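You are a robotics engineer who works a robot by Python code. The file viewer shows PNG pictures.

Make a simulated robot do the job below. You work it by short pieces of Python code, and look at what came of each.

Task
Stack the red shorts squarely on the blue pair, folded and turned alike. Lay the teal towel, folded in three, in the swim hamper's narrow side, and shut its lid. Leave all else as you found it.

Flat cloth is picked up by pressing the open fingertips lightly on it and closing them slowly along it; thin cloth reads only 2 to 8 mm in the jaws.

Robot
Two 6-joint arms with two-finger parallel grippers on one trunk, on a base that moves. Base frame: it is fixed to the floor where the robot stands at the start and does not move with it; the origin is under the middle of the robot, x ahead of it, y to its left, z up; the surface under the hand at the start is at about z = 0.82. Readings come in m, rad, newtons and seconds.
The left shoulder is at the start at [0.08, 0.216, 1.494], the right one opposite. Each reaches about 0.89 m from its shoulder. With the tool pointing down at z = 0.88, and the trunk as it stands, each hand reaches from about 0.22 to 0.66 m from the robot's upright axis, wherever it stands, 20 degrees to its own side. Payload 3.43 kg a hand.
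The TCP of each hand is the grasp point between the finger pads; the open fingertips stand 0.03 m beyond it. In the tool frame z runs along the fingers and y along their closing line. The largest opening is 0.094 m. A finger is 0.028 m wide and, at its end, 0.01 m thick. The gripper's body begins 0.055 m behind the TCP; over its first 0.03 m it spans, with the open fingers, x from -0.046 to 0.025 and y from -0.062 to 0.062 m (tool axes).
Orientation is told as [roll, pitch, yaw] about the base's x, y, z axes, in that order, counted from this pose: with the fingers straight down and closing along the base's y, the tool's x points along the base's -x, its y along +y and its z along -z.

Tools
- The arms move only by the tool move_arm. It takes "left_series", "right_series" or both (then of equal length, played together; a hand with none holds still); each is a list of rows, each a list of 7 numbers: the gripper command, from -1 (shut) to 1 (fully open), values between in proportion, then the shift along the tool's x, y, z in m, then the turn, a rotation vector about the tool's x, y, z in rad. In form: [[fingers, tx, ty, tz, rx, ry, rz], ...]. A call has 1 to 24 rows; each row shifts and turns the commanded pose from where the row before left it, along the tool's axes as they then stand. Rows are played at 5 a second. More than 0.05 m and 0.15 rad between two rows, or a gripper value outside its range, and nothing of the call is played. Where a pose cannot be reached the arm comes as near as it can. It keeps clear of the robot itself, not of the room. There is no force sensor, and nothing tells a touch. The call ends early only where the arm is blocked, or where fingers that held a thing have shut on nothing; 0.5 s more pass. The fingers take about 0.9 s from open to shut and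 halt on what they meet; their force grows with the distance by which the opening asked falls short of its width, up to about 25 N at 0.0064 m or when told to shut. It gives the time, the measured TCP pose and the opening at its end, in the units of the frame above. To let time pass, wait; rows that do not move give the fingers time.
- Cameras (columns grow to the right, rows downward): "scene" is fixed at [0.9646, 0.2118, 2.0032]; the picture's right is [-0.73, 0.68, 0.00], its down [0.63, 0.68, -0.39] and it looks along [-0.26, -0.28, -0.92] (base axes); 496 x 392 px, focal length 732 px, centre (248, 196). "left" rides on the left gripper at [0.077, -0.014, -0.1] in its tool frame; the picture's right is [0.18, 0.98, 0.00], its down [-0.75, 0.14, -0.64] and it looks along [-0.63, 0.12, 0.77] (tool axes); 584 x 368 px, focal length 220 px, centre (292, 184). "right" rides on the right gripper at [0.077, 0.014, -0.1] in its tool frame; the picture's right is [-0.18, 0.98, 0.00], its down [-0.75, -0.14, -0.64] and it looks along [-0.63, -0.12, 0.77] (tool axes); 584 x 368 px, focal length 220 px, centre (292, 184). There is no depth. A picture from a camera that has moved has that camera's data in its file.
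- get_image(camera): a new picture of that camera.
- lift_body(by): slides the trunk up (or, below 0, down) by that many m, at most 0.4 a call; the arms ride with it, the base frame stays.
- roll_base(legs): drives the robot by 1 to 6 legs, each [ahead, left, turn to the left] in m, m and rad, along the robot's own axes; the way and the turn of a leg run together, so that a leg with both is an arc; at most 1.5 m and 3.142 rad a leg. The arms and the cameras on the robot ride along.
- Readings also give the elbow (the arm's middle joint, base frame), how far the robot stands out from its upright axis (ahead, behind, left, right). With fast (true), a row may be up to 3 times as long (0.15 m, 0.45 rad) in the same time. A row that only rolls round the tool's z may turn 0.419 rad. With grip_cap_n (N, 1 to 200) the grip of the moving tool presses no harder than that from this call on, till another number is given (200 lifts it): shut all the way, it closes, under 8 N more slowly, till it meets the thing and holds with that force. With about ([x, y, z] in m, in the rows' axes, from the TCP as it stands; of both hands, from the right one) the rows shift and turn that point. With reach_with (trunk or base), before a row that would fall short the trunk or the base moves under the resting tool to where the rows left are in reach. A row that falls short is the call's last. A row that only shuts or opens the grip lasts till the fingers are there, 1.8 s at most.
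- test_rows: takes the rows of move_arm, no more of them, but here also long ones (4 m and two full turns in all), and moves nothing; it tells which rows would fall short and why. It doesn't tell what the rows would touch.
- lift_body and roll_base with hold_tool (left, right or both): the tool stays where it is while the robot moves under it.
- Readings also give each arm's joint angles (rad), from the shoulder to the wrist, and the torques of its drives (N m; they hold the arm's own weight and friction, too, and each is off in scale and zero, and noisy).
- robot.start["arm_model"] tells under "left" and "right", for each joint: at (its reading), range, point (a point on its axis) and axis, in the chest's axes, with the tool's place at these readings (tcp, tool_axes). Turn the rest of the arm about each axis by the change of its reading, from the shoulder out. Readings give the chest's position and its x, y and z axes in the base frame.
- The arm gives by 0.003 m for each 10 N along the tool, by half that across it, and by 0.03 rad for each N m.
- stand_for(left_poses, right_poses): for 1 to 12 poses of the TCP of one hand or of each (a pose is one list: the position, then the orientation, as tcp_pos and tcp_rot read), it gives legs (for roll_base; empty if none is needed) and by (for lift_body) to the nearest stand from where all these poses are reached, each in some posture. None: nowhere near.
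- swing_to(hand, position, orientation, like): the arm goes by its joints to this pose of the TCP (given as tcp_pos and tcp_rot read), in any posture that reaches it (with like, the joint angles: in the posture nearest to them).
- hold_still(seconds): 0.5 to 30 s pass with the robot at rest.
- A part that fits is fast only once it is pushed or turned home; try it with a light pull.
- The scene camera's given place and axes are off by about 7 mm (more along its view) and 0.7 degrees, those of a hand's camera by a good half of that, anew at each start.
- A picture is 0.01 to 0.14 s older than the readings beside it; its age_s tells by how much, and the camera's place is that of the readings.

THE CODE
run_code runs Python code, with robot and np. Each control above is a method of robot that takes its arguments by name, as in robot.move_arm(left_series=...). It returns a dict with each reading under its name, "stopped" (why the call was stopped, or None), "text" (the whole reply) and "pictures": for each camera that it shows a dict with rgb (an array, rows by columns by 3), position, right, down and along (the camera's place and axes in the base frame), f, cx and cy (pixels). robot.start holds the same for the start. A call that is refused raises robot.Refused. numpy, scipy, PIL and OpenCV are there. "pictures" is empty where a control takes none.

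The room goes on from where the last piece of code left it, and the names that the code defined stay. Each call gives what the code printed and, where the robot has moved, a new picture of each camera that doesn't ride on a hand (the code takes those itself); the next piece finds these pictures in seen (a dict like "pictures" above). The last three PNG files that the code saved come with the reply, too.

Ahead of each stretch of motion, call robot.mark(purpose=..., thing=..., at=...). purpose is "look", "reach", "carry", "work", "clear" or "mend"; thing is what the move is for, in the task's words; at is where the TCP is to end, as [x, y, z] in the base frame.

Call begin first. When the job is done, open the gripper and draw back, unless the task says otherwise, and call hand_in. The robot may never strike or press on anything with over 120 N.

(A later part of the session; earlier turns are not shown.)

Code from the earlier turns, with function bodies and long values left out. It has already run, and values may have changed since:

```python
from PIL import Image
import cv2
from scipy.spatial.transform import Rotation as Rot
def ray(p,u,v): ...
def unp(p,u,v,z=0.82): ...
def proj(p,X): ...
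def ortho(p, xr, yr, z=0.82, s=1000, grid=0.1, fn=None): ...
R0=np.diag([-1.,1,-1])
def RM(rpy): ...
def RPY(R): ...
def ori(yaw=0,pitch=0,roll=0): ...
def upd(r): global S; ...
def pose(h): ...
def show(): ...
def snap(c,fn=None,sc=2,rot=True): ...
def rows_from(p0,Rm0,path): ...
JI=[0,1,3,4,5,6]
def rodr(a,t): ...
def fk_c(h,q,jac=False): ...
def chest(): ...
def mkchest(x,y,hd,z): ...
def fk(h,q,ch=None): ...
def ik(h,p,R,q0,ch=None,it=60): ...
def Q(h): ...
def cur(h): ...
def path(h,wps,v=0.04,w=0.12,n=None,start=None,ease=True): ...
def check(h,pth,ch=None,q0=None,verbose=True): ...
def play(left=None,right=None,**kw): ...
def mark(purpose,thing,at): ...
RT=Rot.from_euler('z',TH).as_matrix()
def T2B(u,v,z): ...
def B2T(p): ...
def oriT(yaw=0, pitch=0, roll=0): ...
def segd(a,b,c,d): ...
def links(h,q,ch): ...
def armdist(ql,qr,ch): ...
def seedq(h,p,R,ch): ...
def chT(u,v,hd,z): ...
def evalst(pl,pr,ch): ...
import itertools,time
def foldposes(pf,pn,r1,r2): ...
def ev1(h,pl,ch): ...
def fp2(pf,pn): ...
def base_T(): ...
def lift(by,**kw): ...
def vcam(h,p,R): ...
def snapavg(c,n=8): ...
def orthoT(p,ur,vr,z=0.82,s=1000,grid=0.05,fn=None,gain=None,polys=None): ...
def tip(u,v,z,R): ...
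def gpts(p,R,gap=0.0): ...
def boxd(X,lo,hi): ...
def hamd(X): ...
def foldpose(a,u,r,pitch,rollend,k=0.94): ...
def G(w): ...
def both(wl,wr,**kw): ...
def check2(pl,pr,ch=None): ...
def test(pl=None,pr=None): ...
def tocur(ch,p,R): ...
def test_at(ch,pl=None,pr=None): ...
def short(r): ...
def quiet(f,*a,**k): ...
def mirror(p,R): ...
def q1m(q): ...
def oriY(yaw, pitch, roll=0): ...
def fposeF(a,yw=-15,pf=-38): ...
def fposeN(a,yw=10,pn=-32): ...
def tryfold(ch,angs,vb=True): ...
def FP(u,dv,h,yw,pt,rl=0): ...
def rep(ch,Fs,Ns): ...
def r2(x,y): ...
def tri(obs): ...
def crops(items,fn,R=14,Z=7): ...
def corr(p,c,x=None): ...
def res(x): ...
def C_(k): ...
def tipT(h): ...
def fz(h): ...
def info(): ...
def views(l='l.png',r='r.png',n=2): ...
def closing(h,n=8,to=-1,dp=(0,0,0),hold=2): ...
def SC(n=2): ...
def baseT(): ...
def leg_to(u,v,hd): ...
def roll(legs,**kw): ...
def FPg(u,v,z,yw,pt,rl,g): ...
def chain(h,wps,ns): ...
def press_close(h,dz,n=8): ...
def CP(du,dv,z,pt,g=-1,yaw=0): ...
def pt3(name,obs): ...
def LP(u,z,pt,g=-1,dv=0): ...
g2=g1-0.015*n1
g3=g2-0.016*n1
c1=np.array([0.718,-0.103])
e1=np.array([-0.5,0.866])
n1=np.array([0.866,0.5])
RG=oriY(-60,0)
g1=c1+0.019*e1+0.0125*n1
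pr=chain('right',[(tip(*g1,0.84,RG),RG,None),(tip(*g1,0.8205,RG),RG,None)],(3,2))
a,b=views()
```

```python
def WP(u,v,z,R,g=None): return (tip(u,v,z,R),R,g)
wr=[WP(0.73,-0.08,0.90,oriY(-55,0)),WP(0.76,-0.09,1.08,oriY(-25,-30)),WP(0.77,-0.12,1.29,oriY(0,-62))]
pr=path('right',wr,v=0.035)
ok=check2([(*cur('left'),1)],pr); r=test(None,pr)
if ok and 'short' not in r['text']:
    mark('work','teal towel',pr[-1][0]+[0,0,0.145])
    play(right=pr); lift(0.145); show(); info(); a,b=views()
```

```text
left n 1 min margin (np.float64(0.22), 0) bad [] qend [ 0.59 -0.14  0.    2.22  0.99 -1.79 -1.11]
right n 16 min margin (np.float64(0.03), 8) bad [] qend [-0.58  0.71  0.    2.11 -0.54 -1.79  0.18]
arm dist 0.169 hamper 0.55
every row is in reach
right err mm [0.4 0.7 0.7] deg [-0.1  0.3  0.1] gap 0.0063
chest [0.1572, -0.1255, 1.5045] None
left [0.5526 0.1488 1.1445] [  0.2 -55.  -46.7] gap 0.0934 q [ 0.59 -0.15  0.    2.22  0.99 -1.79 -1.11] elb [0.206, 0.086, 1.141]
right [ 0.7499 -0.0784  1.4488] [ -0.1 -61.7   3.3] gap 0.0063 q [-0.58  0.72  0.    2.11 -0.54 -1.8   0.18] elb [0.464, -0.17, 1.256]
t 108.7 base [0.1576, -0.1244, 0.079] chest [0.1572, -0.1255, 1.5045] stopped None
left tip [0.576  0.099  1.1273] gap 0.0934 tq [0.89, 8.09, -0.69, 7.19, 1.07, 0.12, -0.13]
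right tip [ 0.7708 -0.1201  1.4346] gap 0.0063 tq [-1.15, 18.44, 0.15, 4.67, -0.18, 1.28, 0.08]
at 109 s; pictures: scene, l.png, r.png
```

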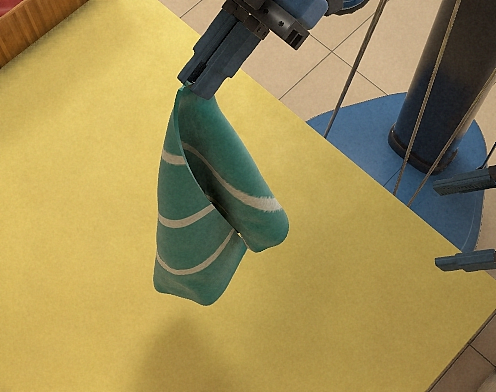

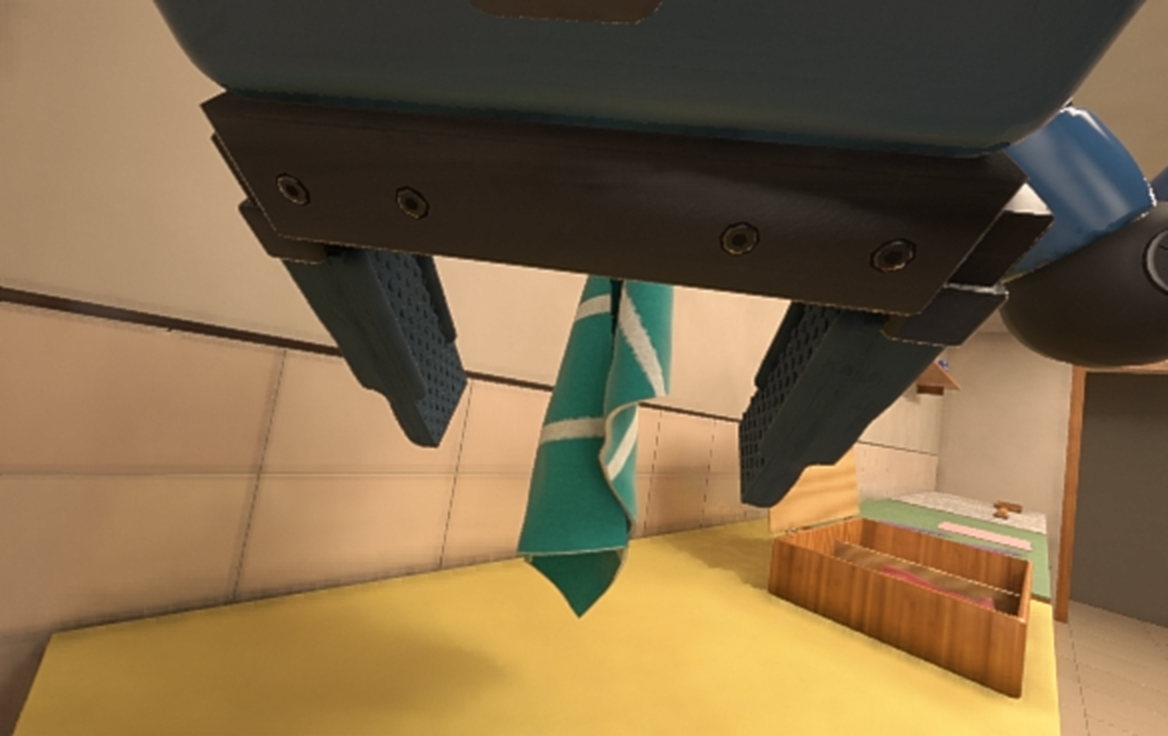

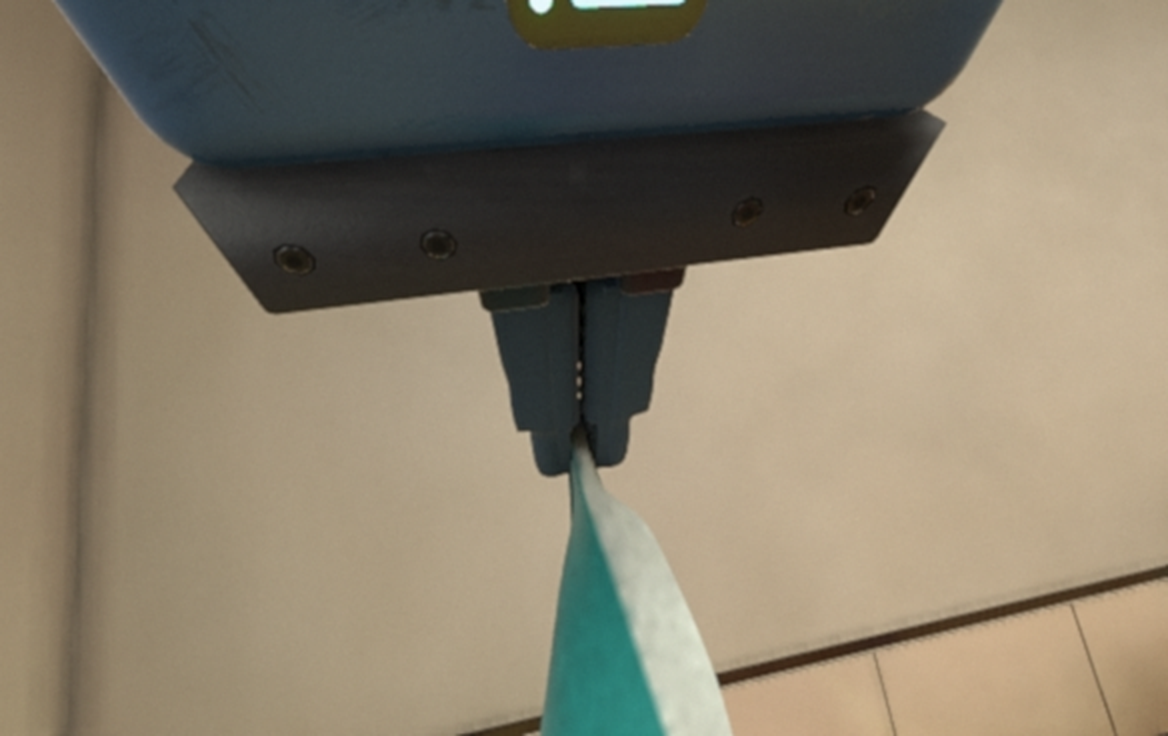

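```python
s_=SC(8); a=corr(snapavg('left',8),'left')
Image.fromarray(s_['rgb'][60:320,130:310]).resize((180*4,260*4),Image.BICUBIC).save('c.png')
Image.fromarray(a['rgb'][::-1,::-1][130:320,240:360]).resize((120*6,190*6),Image.BICUBIC).save('c2.png')
```

```text
at 112 s; pictures: c.png, c2.png
```

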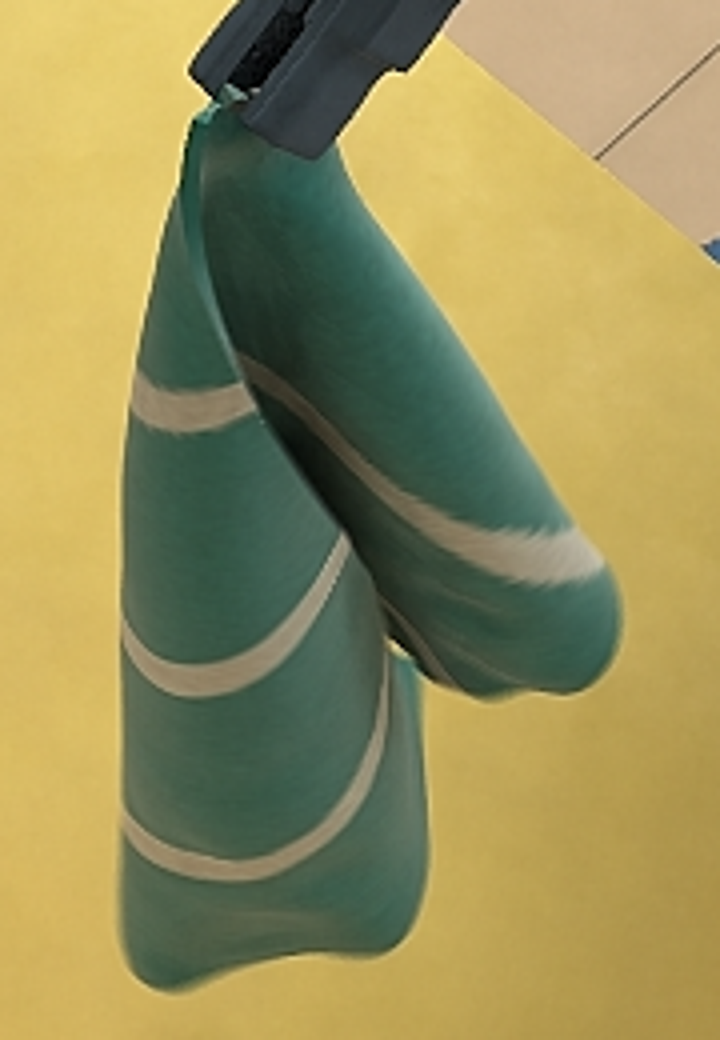

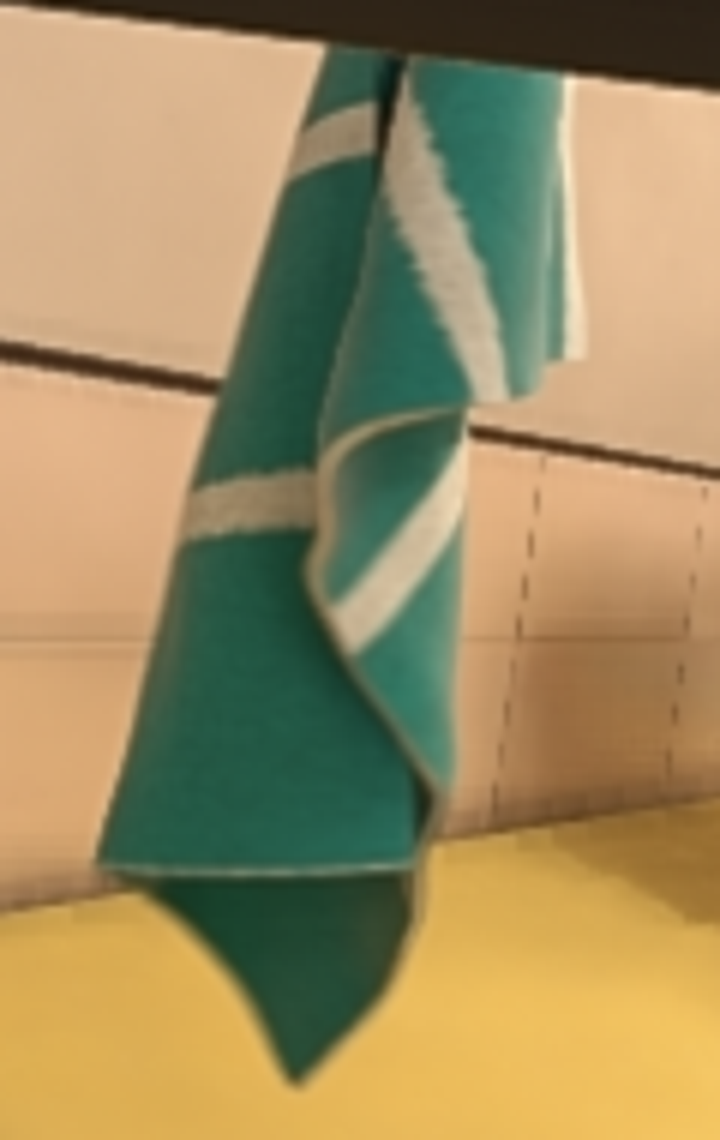

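```python
wr=[WP(0.76,-0.16,1.425,oriT(-90,-58,0))]
RS=oriY(-35,-72)
wl=[(T2B(0.56,0.03,1.17),RS,G(0.06))]
pl,pr=both(wl,wr,w=0.1)
ok=check2(pl,pr); r=test(pl,pr)
if ok and 'short' not in r['text']:
    mark('work','teal towel',pr[-1][0])
    play(pl,pr); show(); info()
    import time as _t
    _t.sleep(2.5)
    a,b=views(n=1); s_=SC(1)
    Image.fromarray(s_['rgb'][0:330,60:340]).resize((280*3,330*3),Image.BICUBIC).save('c.png')
```

```text
left n 17 min margin (np.float64(0.2), 15) bad [] qend [ 0.29 -0.46  0.    2.36  1.01 -1.12 -1.  ]
right n 17 min margin (np.float64(0.1), 16) bad [] qend [-0.5   0.7   0.    2.19 -0.47 -1.91  1.7 ]
arm dist 0.165 hamper 0.542
every row is in reach
left err mm [-0.2  0.9  0.6] deg [-0.1 -0.  -0.4] gap 0.0604
right err mm [-0.5 -0.3  0.8] deg [ 0.1 -0.3  0.1] gap 0.0059
left [0.5573 0.0621 1.1706] [ -0.1 -72.1 -32.1] gap 0.0604 q [ 0.3  -0.45  0.    2.36  1.02 -1.13 -1.  ] elb [0.103, 0.049, 1.163]
right [ 0.7418 -0.119   1.4417] [ 58.3   0.1 -86.7] gap 0.0059 q [-0.5   0.7   0.    2.2  -0.46 -1.91  1.7 ] elb [0.473, -0.191, 1.251]
t 119.7 base [0.1577, -0.1244, 0.079] chest [0.1571, -0.1254, 1.5045] stopped None
left tip [0.5832 0.0144 1.1614] gap 0.0604 tq [0.59, 3.68, -0.48, 7.73, 1.02, 0.3, -0.17]
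right tip [ 0.7595 -0.1601  1.4259] gap 0.0059 tq [-1.07, 18.02, -0.09, 4.68, -0.07, 1.25, 0.19]
at 123 s; pictures: scene, l.png, r.png, c.png
```

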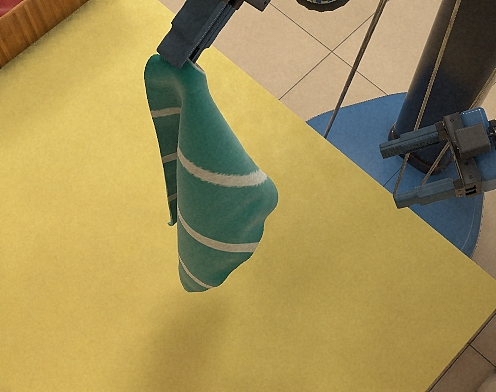

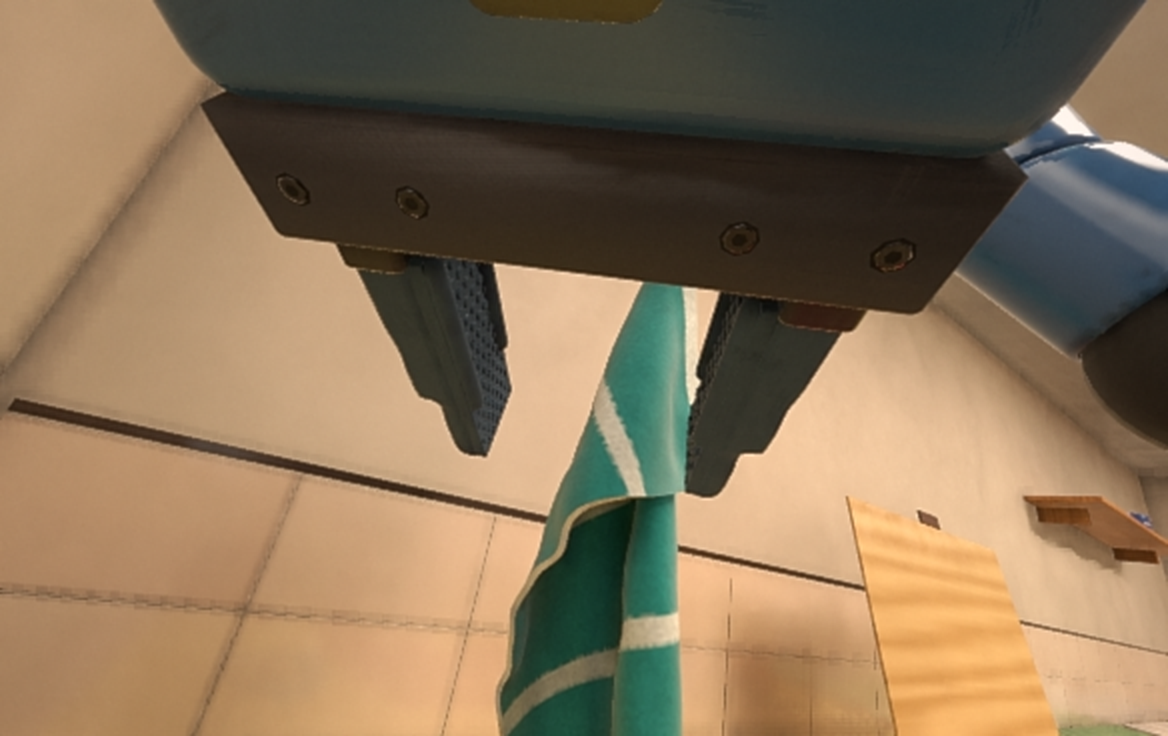

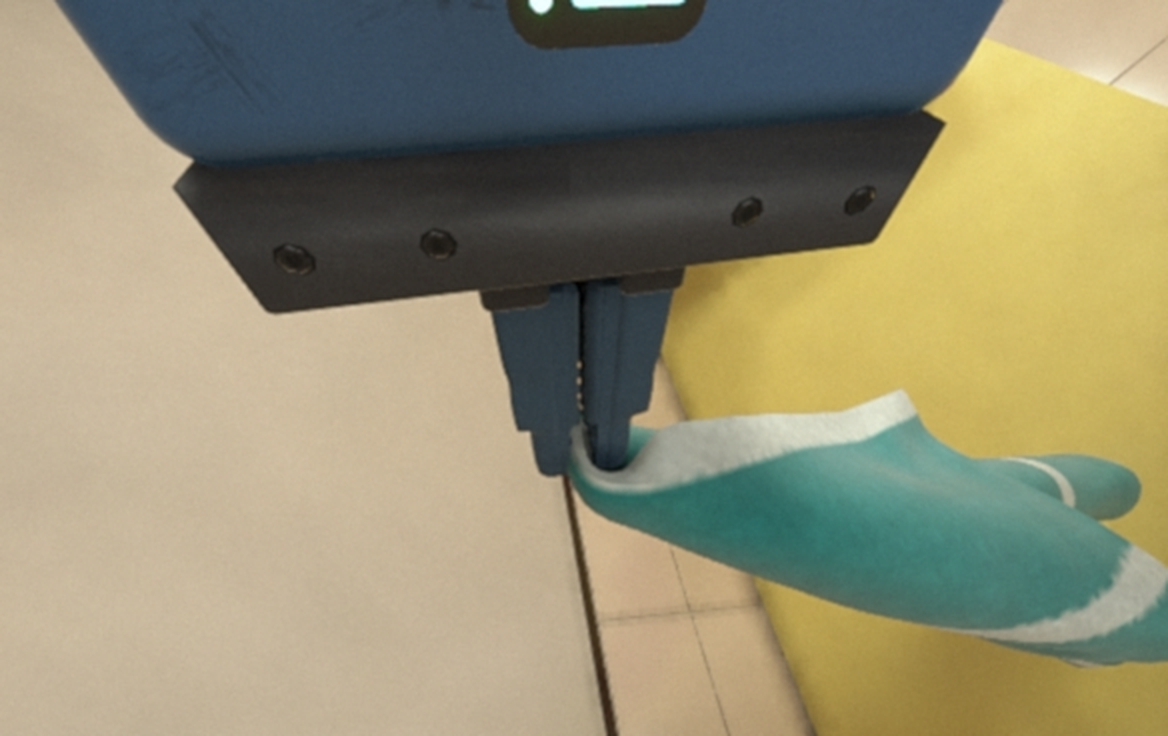

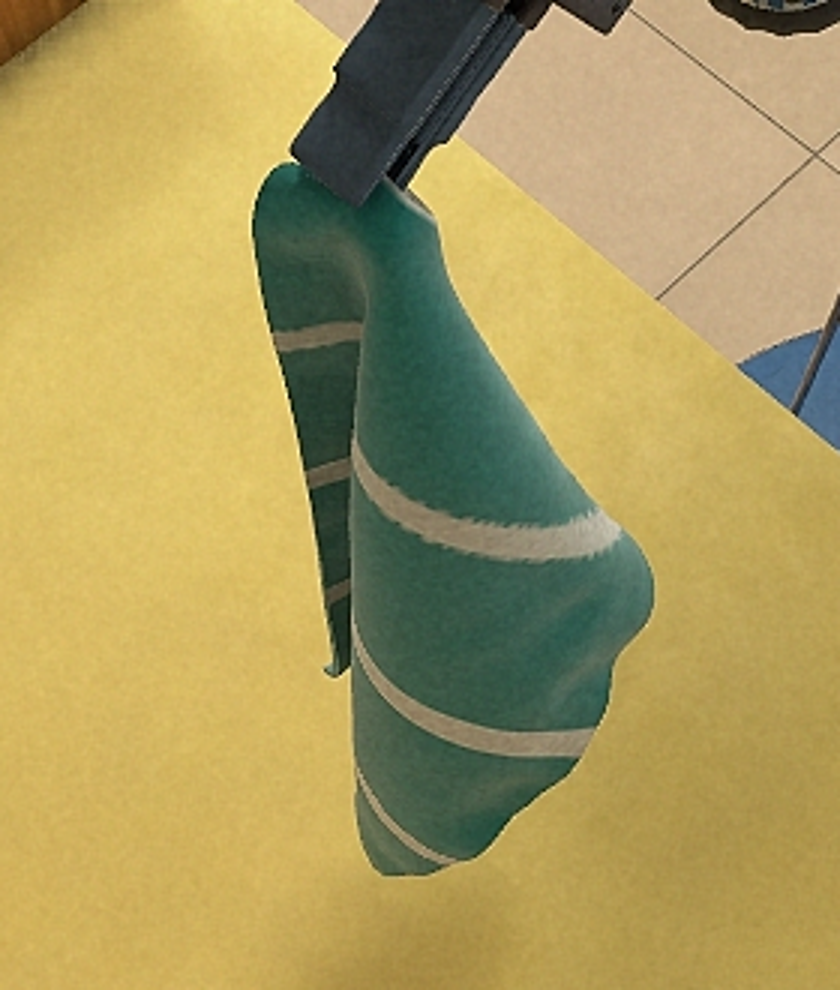

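```python
def grab():
    out={}
    for c in('left','right','scene'):
        r=robot.get_image(camera=c); out[c]=corr(r['pictures'][c],c); out['t']=r.get('time')
    return out
g0=grab(); _t.sleep(0.4); g1_=grab()
print(g0['t'],g1_['t'],[ (np.abs(cv2.GaussianBlur(g0[c]['rgb'].astype(np.float32),(0,0),1.5)/g0[c]['rgb'].mean()-cv2.GaussianBlur(g1_[c]['rgb'].astype(np.float32),(0,0),1.5)/g1_[c]['rgb'].mean()).max(2)>0.25).sum() for c in('left','right','scene')])
a,b,s_=g1_['left'],g1_['right'],g1_['scene']
Image.fromarray(a['rgb'][::-1,::-1][130:368,230:390]).resize((160*5,238*5),Image.BICUBIC).save('c.png')
Image.fromarray(b['rgb'][::-1,::-1][170:350,270:584]).resize((314*4,180*4),Image.BICUBIC).save('c2.png')
Image.fromarray(s_['rgb'][0:330,60:340]).resize((280*3,330*3),Image.BICUBIC).save('c3.png')
```

```text
None None [np.int64(2051), np.int64(1027), np.int64(2468)]
at 127 s; pictures: c.png, c2.png, c3.png
```

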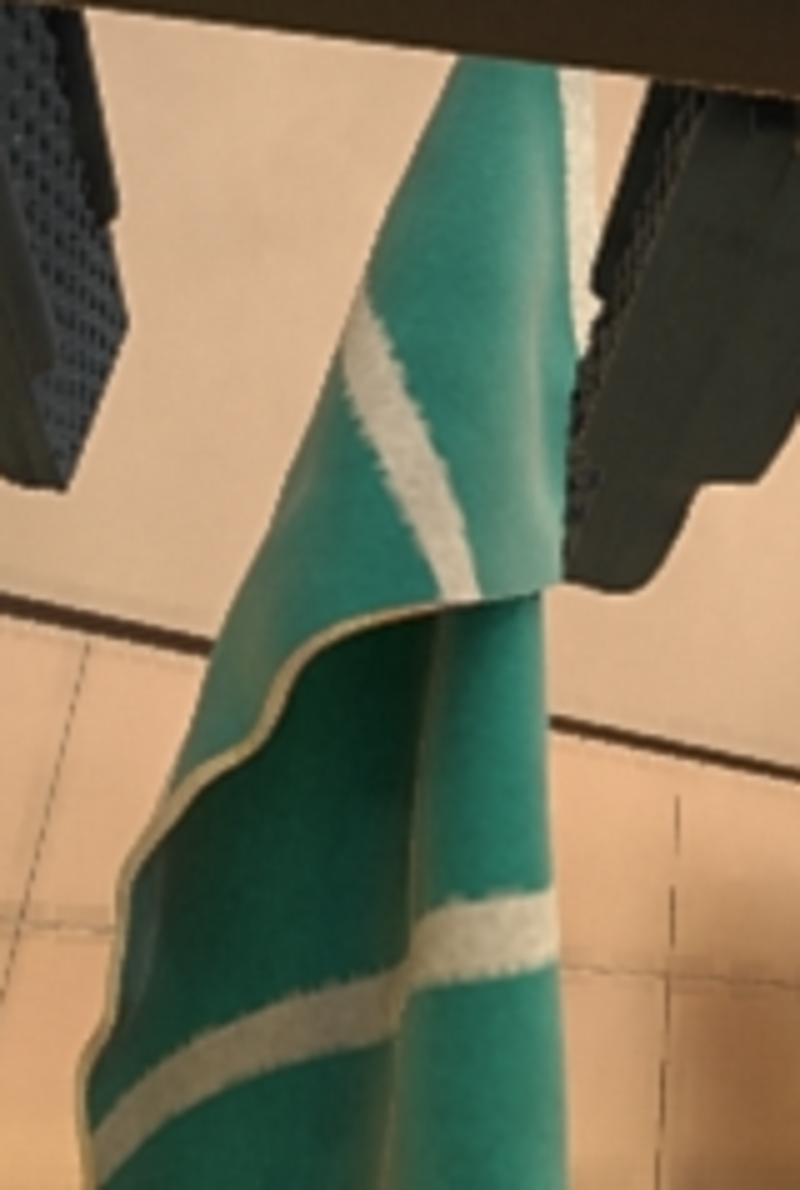

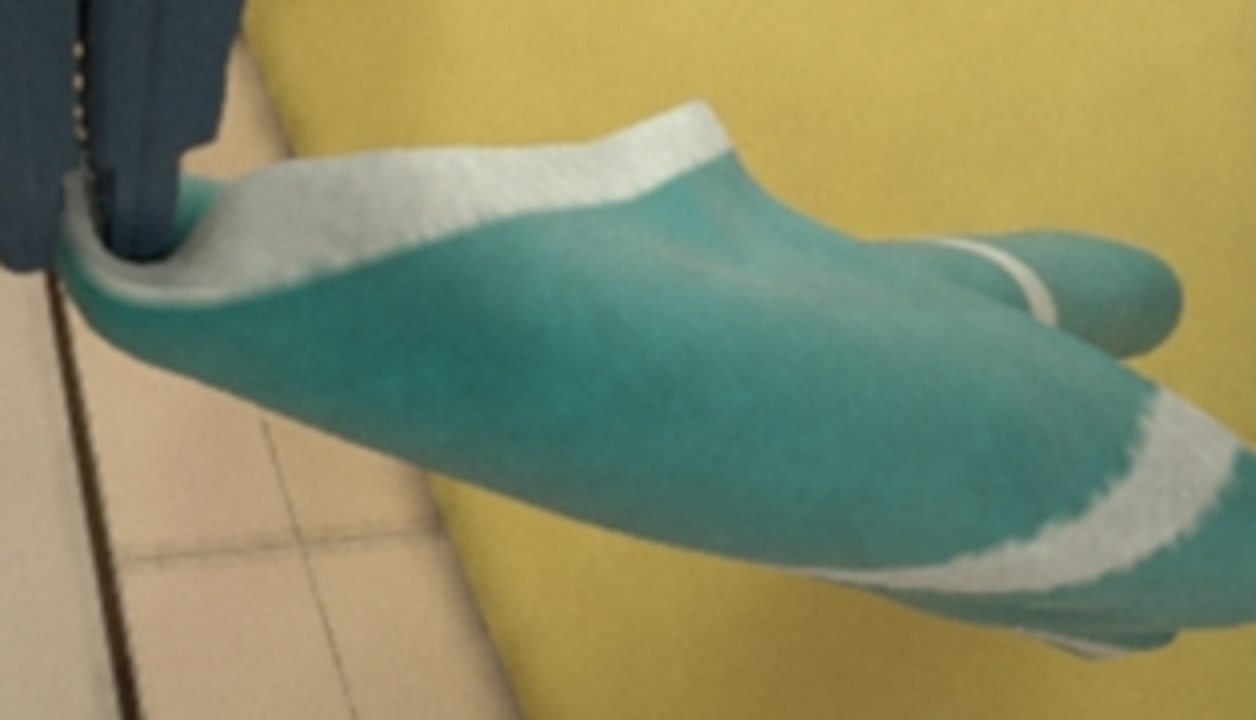

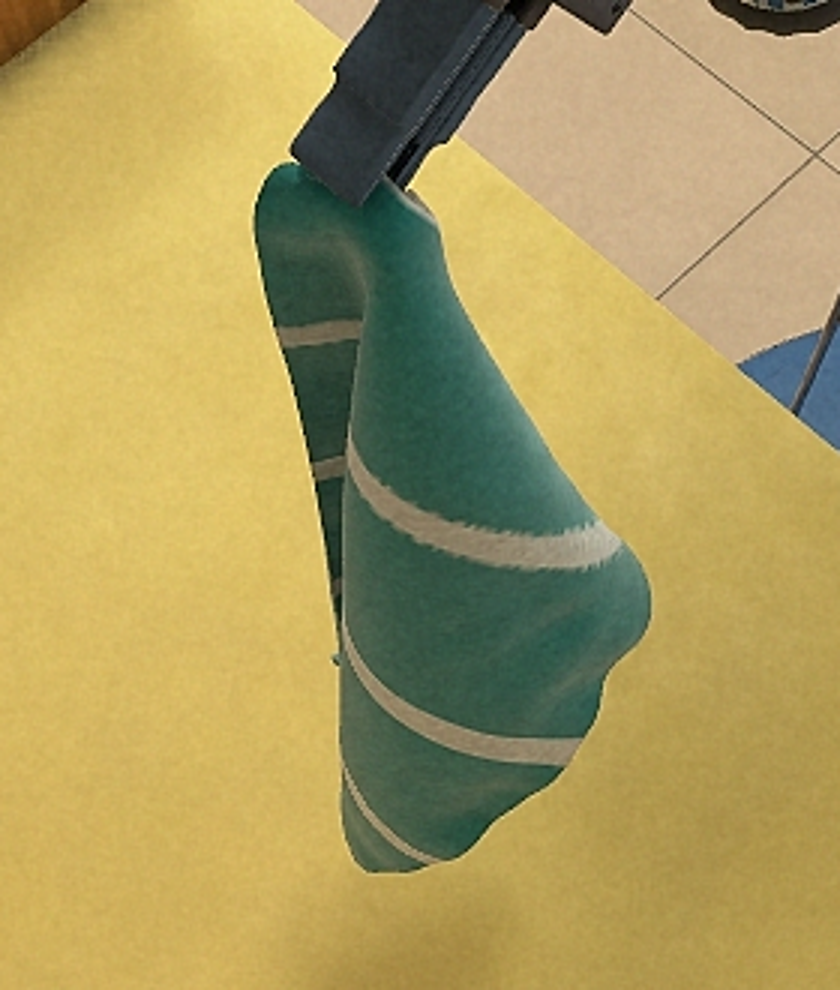

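```python
def rz(x,y,x0,y0,s): return (584-(x0+x/s),368-(y0+y/s))
def to2(uv): return np.round([(584-uv[0])*2,(368-uv[1])*2],0)
for nm,q in dict(C2=rz(700,100,270,170,4),bandend=rz(733,150,270,170,4),e3=rz(790,212,270,170,4),e4=rz(860,240,270,170,4),we1=rz(590,141,270,170,4),we2=rz(400,150,270,170,4)).items():
    print(nm,[(np.round(B2T(unp(b,*q,z)),3).tolist(),to2(proj(a,unp(b,*q,z))[0]).tolist()) for z in ((1.16,1.175,1.19) if nm[0]!='w' else (1.2,1.25,1.3))])
pt3('stripe1 end',[(a,rz(460,600,230,130,5)),(s_,(60+622/3,530/3))])
pt3('stripe1 end',[(a,rz(460,600,230,130,5)),(b,rz(1200,412,270,170,4))])
```

```text
C2 [([0.737, -0.223, 1.16], [725.0, 528.0]), ([0.734, -0.217, 1.175], [724.0, 509.0]), ([0.73, -0.211, 1.19], [724.0, 489.0])]
bandend [([0.739, -0.203, 1.16], [707.0, 523.0]), ([0.735, -0.198, 1.175], [707.0, 504.0]), ([0.732, -0.192, 1.19], [707.0, 484.0])]
e3 [([0.737, -0.178, 1.16], [686.0, 518.0]), ([0.733, -0.173, 1.175], [687.0, 498.0]), ([0.73, -0.169, 1.19], [688.0, 478.0])]
e4 [([0.727, -0.162, 1.16], [681.0, 514.0]), ([0.723, -0.158, 1.175], [682.0, 494.0]), ([0.72, -0.155, 1.19], [683.0, 473.0])]
we1 [([0.763, -0.215, 1.2], [700.0, 479.0]), ([0.745, -0.193, 1.25], [702.0, 418.0]), ([0.728, -0.171, 1.3], [703.0, 355.0])]
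we2 [([0.829, -0.256, 1.2], [682.0, 489.0]), ([0.8, -0.227, 1.25], [686.0, 434.0]), ([0.772, -0.198, 1.3], [690.0, 376.0])]
stripe1 end [ 0.6884 -0.0957  1.1585] res [1.1 1.1]
stripe1 end [ 0.6943 -0.0984  1.1586] res [0.2 0.3]
at 127 s; pictures: none, as the robot has not moved
```

```python
for u,v,z,pt_,yw in [(0.90,-0.2,1.37,-20,-150),(0.92,-0.2,1.37,-20,-150),(0.92,-0.22,1.37,-25,-155),(0.9,-0.22,1.37,-30,-155),(0.88,-0.22,1.375,-35,-155),(0.92,-0.25,1.37,-15,-155)]:
    R=oriT(yw,pt_,0); p=tip(u,v,z,R); q,e,m=ik('right',p,R,Q('right')); print(u,v,z,pt_,yw,np.round(q[JI],2),round(e,3),round(m,2),np.round(B2T(links('right',q,chest())[0][1]),2))
for yw in(-40,-20,0,15):
    R=oriY(yw,-75); p=tip(0.85,-0.19,1.13,R); q,e,m=ik('left',p,R,Q('left')); print(yw,np.round(q[JI],2),round(e,3),round(m,2),np.round(B2T(links('left',q,chest())[0][1]),2))
```

```text
0.9 -0.2 1.37 -20 -150 [-0.22  1.17  1.17 -0.09 -2.    2.81] 0.0 0.01 [ 0.57 -0.26  1.4 ]
0.92 -0.2 1.37 -20 -150 [-0.21  1.23  1.03 -0.09 -1.92  2.81] 0.0 0.09 [ 0.58 -0.26  1.42]
0.92 -0.22 1.37 -25 -155 [-0.19  1.14  1.2  -0.1  -1.91  2.87] 0.0 0.1 [ 0.57 -0.27  1.39]
0.9 -0.22 1.37 -30 -155 [-0.2   1.04  1.41 -0.12 -1.94  2.86] 0.0 0.07 [ 0.56 -0.27  1.35]
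0.88 -0.22 1.375 -35 -155 [-0.22  0.95  1.59 -0.15 -1.95  2.85] 0.0 0.06 [ 0.54 -0.27  1.33]
0.92 -0.25 1.37 -15 -155 [-0.13  1.27  0.95 -0.04 -1.97  2.84] 0.0 0.04 [ 0.59 -0.29  1.43]
-40 [-0.3   0.32  1.42  0.77 -0.6  -0.79] 0.0 1.15 [0.37 0.04 1.17]
-20 [-0.47  0.29  1.47 -0.21 -0.46  0.21] 0.0 1.09 [0.35 0.02 1.17]
0 [-0.63  0.37  1.36 -0.97 -0.72  1.  ] 0.0 1.21 [ 0.36 -0.01  1.18]
15 [-0.71  0.5   1.15 -1.21 -1.    1.3 ] 0.0 1.01 [ 0.38 -0.05  1.2 ]
at 127 s; pictures: none, as the robot has not moved
```

```python
wr=[WP(0.85,-0.19,1.39,oriT(-120,-45,0)),WP(0.92,-0.22,1.375,oriT(-150,-24,0))]
RS=oriY(-25,-70)
wl=[(T2B(0.66,-0.09,1.14),RS,G(0.07))]
pl,pr=both(wl,wr,w=0.085,v=0.02)
ok=check2(pl,pr); r=test(pl,pr)
if ok and 'short' not in r['text']:
    mark('work','teal towel',pr[-1][0])
    play(pl,pr); show(); info()
    _t.sleep(2.5)
    a,b=views(n=1); s_=SC(1)
```

```text
left n 16 min margin (np.float64(0.21), 0) bad [] qend [-0.37 -0.2   0.    2.1   0.14 -0.69 -0.15]
right n 16 min margin (np.float64(0.07), 12) bad [] qend [-0.19  1.17  0.    1.17 -0.09 -1.92  2.78]
arm dist 0.158 hamper 0.446
every row is in reach
left err mm [-0.6  0.4  0.8] deg [-0.3  0.  -0.6] gap 0.0696
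right err mm [ 0.4 -0.5  0.8] deg [-0.1 -0.1 -0.1] gap 0.005
left [ 0.6634 -0.0526  1.1408] [ -0.8 -70.1 -21.6] gap 0.0696 q [-0.36 -0.2   0.    2.1   0.17 -0.69 -0.17] elb [0.184, 0.106, 1.142]
right [ 0.9191 -0.1695  1.4032] [  12.7   20.6 -144.5] gap 0.005 q [-0.19  1.17  0.    1.17 -0.09 -1.92  2.78] elb [0.59, -0.241, 1.397]
t 133.5 base [0.1577, -0.1244, 0.079] chest [0.1574, -0.1255, 1.5045] stopped None
left tip [ 0.6849 -0.1018  1.1306] gap 0.0696 tq [0.58, 7.91, -0.56, 8.51, 0.19, 0.88, -0.25]
right tip [ 0.9204 -0.2206  1.3758] gap 0.005 tq [-0.87, 25.51, 0.14, 7.0, -0.06, 0.73, 0.21]
at 137 s; pictures: scene, l.png, r.png
```

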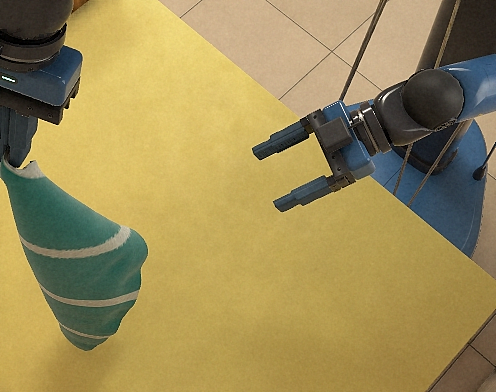

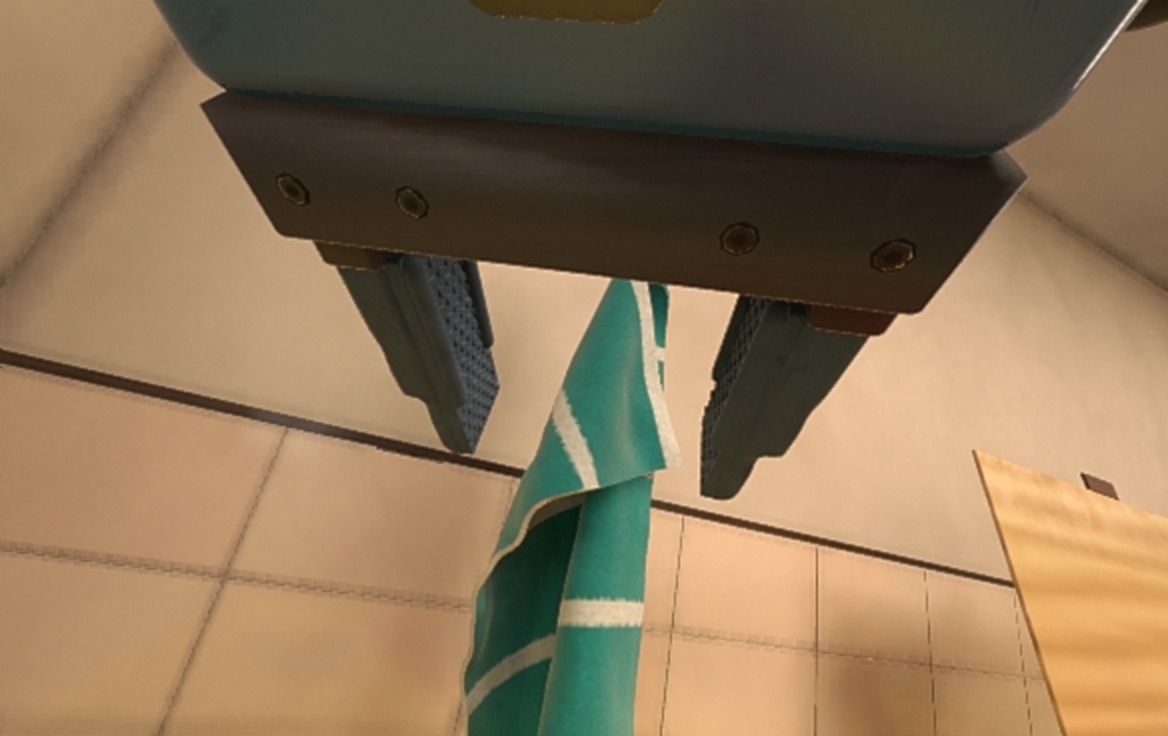

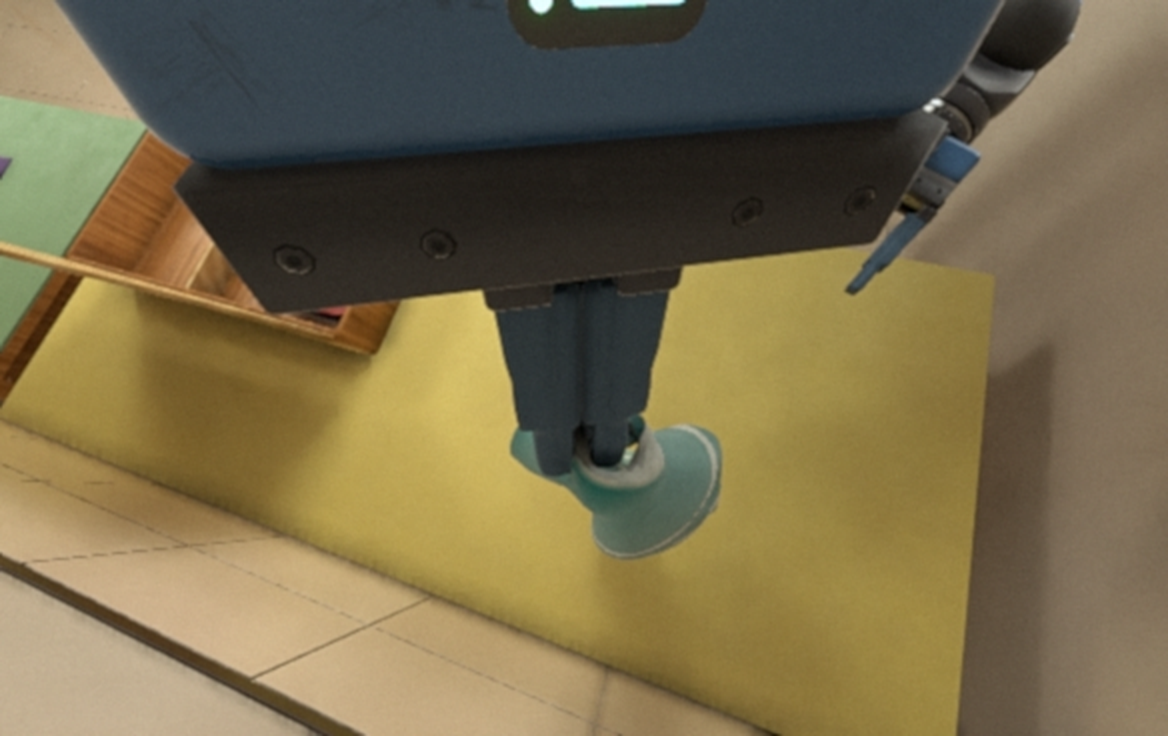

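```python
g1_=grab(); a,b,s_=g1_['left'],g1_['right'],g1_['scene']
Image.fromarray(a['rgb'][::-1,::-1][130:368,220:380]).resize((160*5,238*5),Image.BICUBIC).save('c.png')
Image.fromarray(b['rgb'][::-1,::-1][190:300,240:380]).resize((140*8,110*8),Image.BICUBIC).save('c2.png')
Image.fromarray(s_['rgb'][100:380,0:200]).resize((200*4,280*4),Image.BICUBIC).save('c3.png')
```

```text
at 140 s; pictures: c.png, c2.png, c3.png
```

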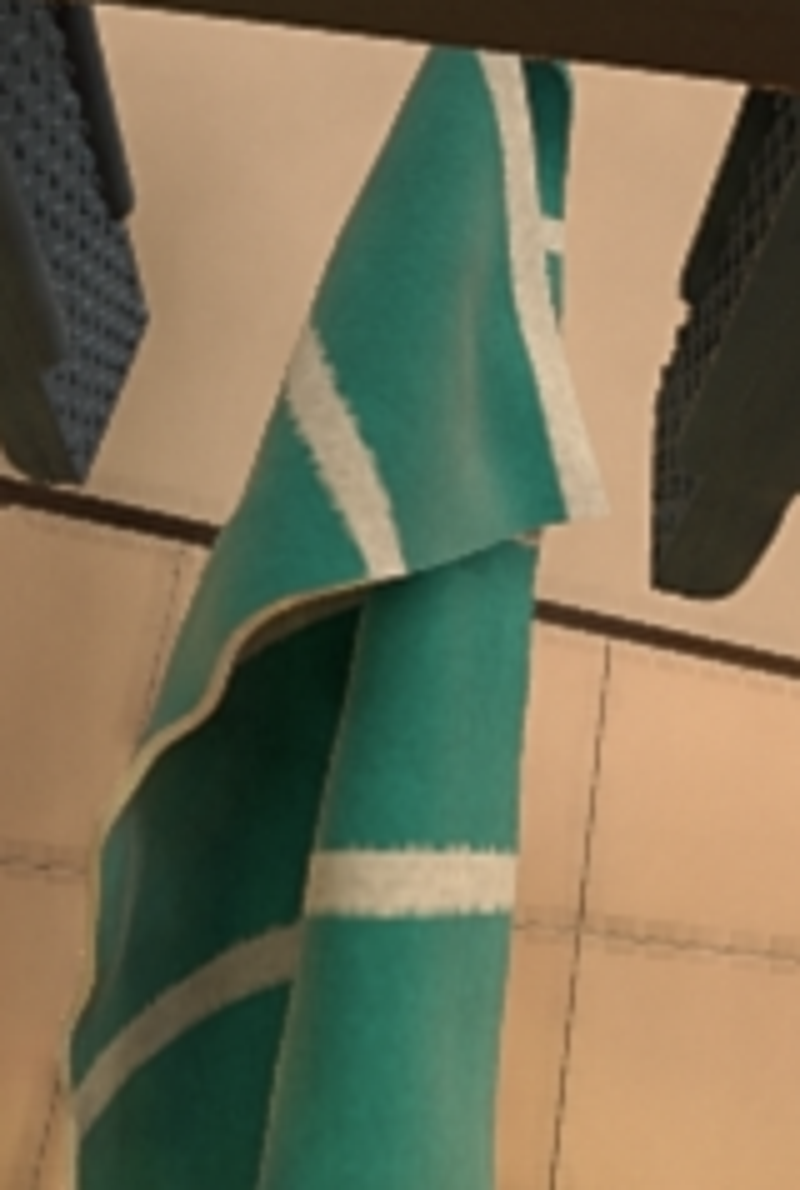

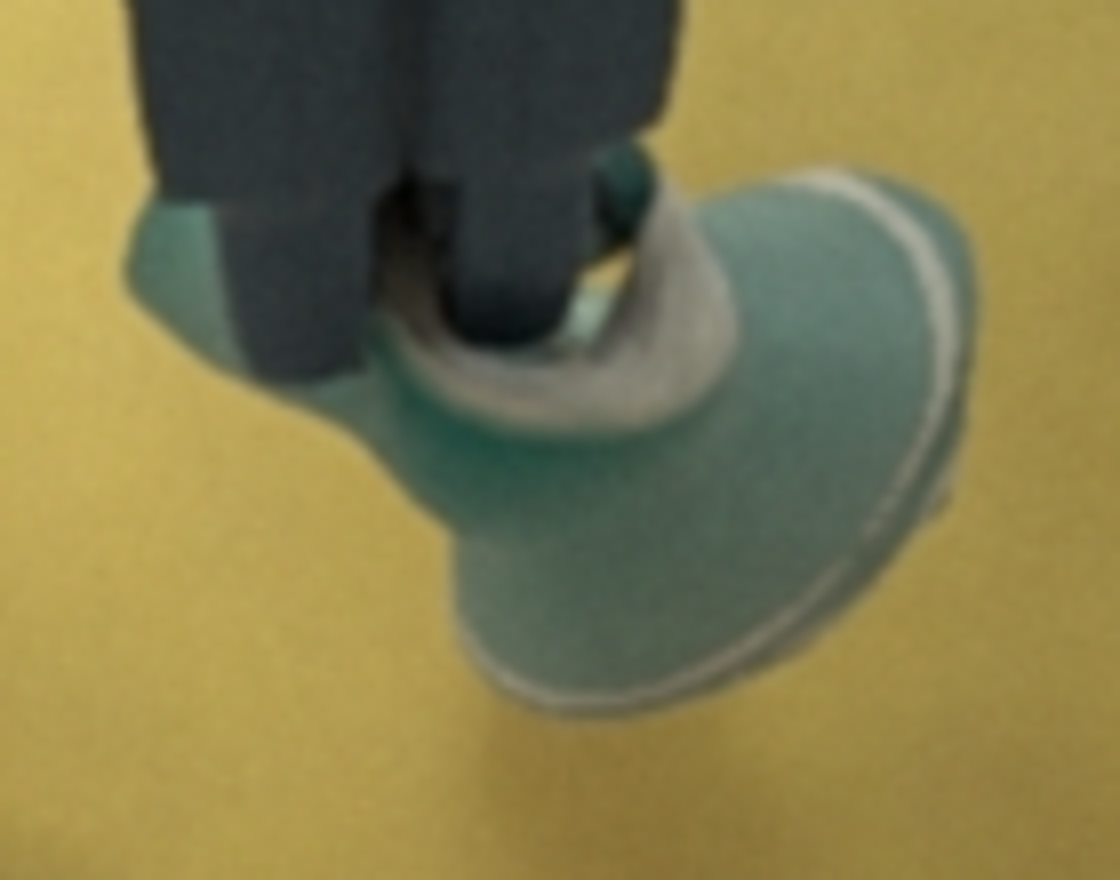

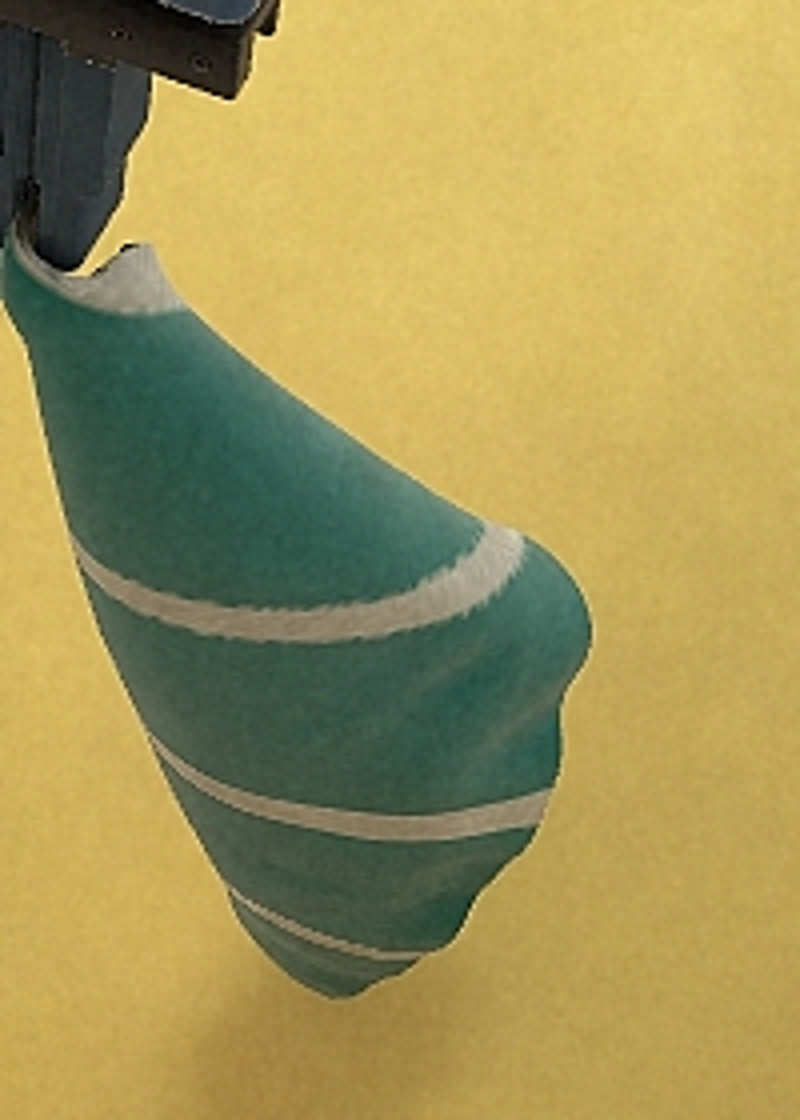

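```python
print(robot.get_image(camera='scene').get('right_finger_gap'))
def oriL(yaw,lean,ldir):
    a_=np.radians(ldir); ax=np.array([np.sin(a_),-np.cos(a_),0])
    return RT@Rot.from_rotvec(ax*np.radians(lean)).as_matrix()@Rot.from_euler('z',yaw,degrees=True).as_matrix()@R0
print(np.round(B2T(oriL(-150,24,0)[:,2]),2),np.round(B2T(oriL(-150,35,-70)[:,2]),2))
res=[]
for u,v,ln,ld in itertools.product(np.arange(0.84,0.96,0.02),np.arange(-0.38,-0.14,0.04),(25,35,45),(-90,-75,-60)):
    R=oriL(-140,ln,ld); p=tip(u,v,1.365,R); q,e,m=ik('right',p,R,Q('right'))
    if e<1e-4 and min(m,q[3]-0.3)>0.06: res.append((ld,ln,round(u,2),round(v,2),round(m,2),np.round(q[JI],2).tolist()))
for r in sorted(res,key=lambda r:(r[0],-r[3]))[:12]: print(r)
for r in [r for r in sorted(res,key=lambda r:(r[0],-r[3])) if r[0]==-75][:10]: print(r)
```

```text
None
[ 0.41 -0.   -0.91] [ 0.2  -0.54 -0.82]
(-90, 35, np.float64(0.9), np.float64(-0.34), np.float64(0.09), [-0.18, 1.47, 0.38, -0.64, -1.92, 2.45])
(-90, 45, np.float64(0.9), np.float64(-0.38), np.float64(0.09), [-0.17, 1.39, 0.48, -0.83, -1.91, 2.37])
(-75, 35, np.float64(0.88), np.float64(-0.18), np.float64(0.08), [-0.43, 1.45, 0.42, -0.64, -1.93, 2.68])
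(-75, 25, np.float64(0.9), np.float64(-0.22), np.float64(0.11), [-0.31, 1.49, 0.41, -0.46, -1.9, 2.63])
(-75, 45, np.float64(0.9), np.float64(-0.26), np.float64(0.09), [-0.35, 1.32, 0.63, -0.84, -1.91, 2.51])
(-75, 45, np.float64(0.9), np.float64(-0.3), np.float64(0.07), [-0.3, 1.24, 0.79, -0.86, -1.93, 2.4])
(-75, 25, np.float64(0.92), np.float64(-0.3), np.float64(0.13), [-0.19, 1.46, 0.48, -0.46, -1.88, 2.5])
(-75, 35, np.float64(0.92), np.float64(-0.3), np.float64(0.14), [-0.24, 1.4, 0.53, -0.64, -1.87, 2.5])
(-75, 45, np.float64(0.92), np.float64(-0.3), np.float64(0.17), [-0.29, 1.36, 0.54, -0.82, -1.84, 2.5])
(-75, 45, np.float64(0.9), np.float64(-0.34), np.float64(0.07), [-0.24, 1.19, 0.9, -0.86, -1.93, 2.32])
(-75, 25, np.float64(0.92), np.float64(-0.34), np.float64(0.09), [-0.13, 1.4, 0.61, -0.46, -1.92, 2.42])
(-75, 35, np.float64(0.92), np.float64(-0.34), np.float64(0.11), [-0.18, 1.33, 0.68, -0.65, -1.9, 2.4])
(-75, 35, np.float64(0.88), np.float64(-0.18), np.float64(0.08), [-0.43, 1.45, 0.42, -0.64, -1.93, 2.68])
(-75, 25, np.float64(0.9), np.float64(-0.22), np.float64(0.11), [-0.31, 1.49, 0.41, -0.46, -1.9, 2.63])
(-75, 45, np.float64(0.9), np.float64(-0.26), np.float64(0.09), [-0.35, 1.32, 0.63, -0.84, -1.91, 2.51])
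(-75, 45, np.float64(0.9), np.float64(-0.3), np.float64(0.07), [-0.3, 1.24, 0.79, -0.86, -1.93, 2.4])
(-75, 25, np.float64(0.92), np.float64(-0.3), np.float64(0.13), [-0.19, 1.46, 0.48, -0.46, -1.88, 2.5])
(-75, 35, np.float64(0.92), np.float64(-0.3), np.float64(0.14), [-0.24, 1.4, 0.53, -0.64, -1.87, 2.5])
(-75, 45, np.float64(0.92), np.float64(-0.3), np.float64(0.17), [-0.29, 1.36, 0.54, -0.82, -1.84, 2.5])
(-75, 45, np.float64(0.9), np.float64(-0.34), np.float64(0.07), [-0.24, 1.19, 0.9, -0.86, -1.93, 2.32])
(-75, 25, np.float64(0.92), np.float64(-0.34), np.float64(0.09), [-0.13, 1.4, 0.61, -0.46, -1.92, 2.42])
(-75, 35, np.float64(0.92), np.float64(-0.34), np.float64(0.11), [-0.18, 1.33, 0.68, -0.65, -1.9, 2.4])
at 141 s; pictures: none, as the robot has not moved
```

```python
wr=[WP(0.895,-0.215,1.365,oriL(-140,29,-72))]
pr=path('right',wr,w=0.08,v=0.02)
ok=check2([(*cur('left'),1)],pr); r=test(None,pr)
if ok and 'short' not in r['text']:
    mark('work','teal towel',pr[-1][0])
    play(right=pr); info()
    _t.sleep(2.5)
    a,b=views(n=1); s_=SC(1)
```

```text
left n 1 min margin (np.float64(0.47), 0) bad [] qend [-0.37 -0.2   0.    2.1   0.14 -0.69 -0.15]
right n 9 min margin (np.float64(0.03), 5) bad [] qend [-0.34  1.39  0.    0.59 -0.55 -1.95  2.59]
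arm dist 0.195 hamper 0.45
every row is in reach
right err mm [-0.3 -0.5  0.5] deg [ 0.1 -0.4 -0.2] gap 0.005
left tip [ 0.6847 -0.1014  1.1306] gap 0.0696 tq [0.68, 8.11, -0.68, 8.8, 0.24, 0.79, -0.2]
right tip [ 0.8948 -0.2154  1.3655] gap 0.005 tq [-1.07, 26.51, 0.04, 7.78, -0.93, 0.21, 0.13]
at 146 s; pictures: scene, l.png, r.png
```

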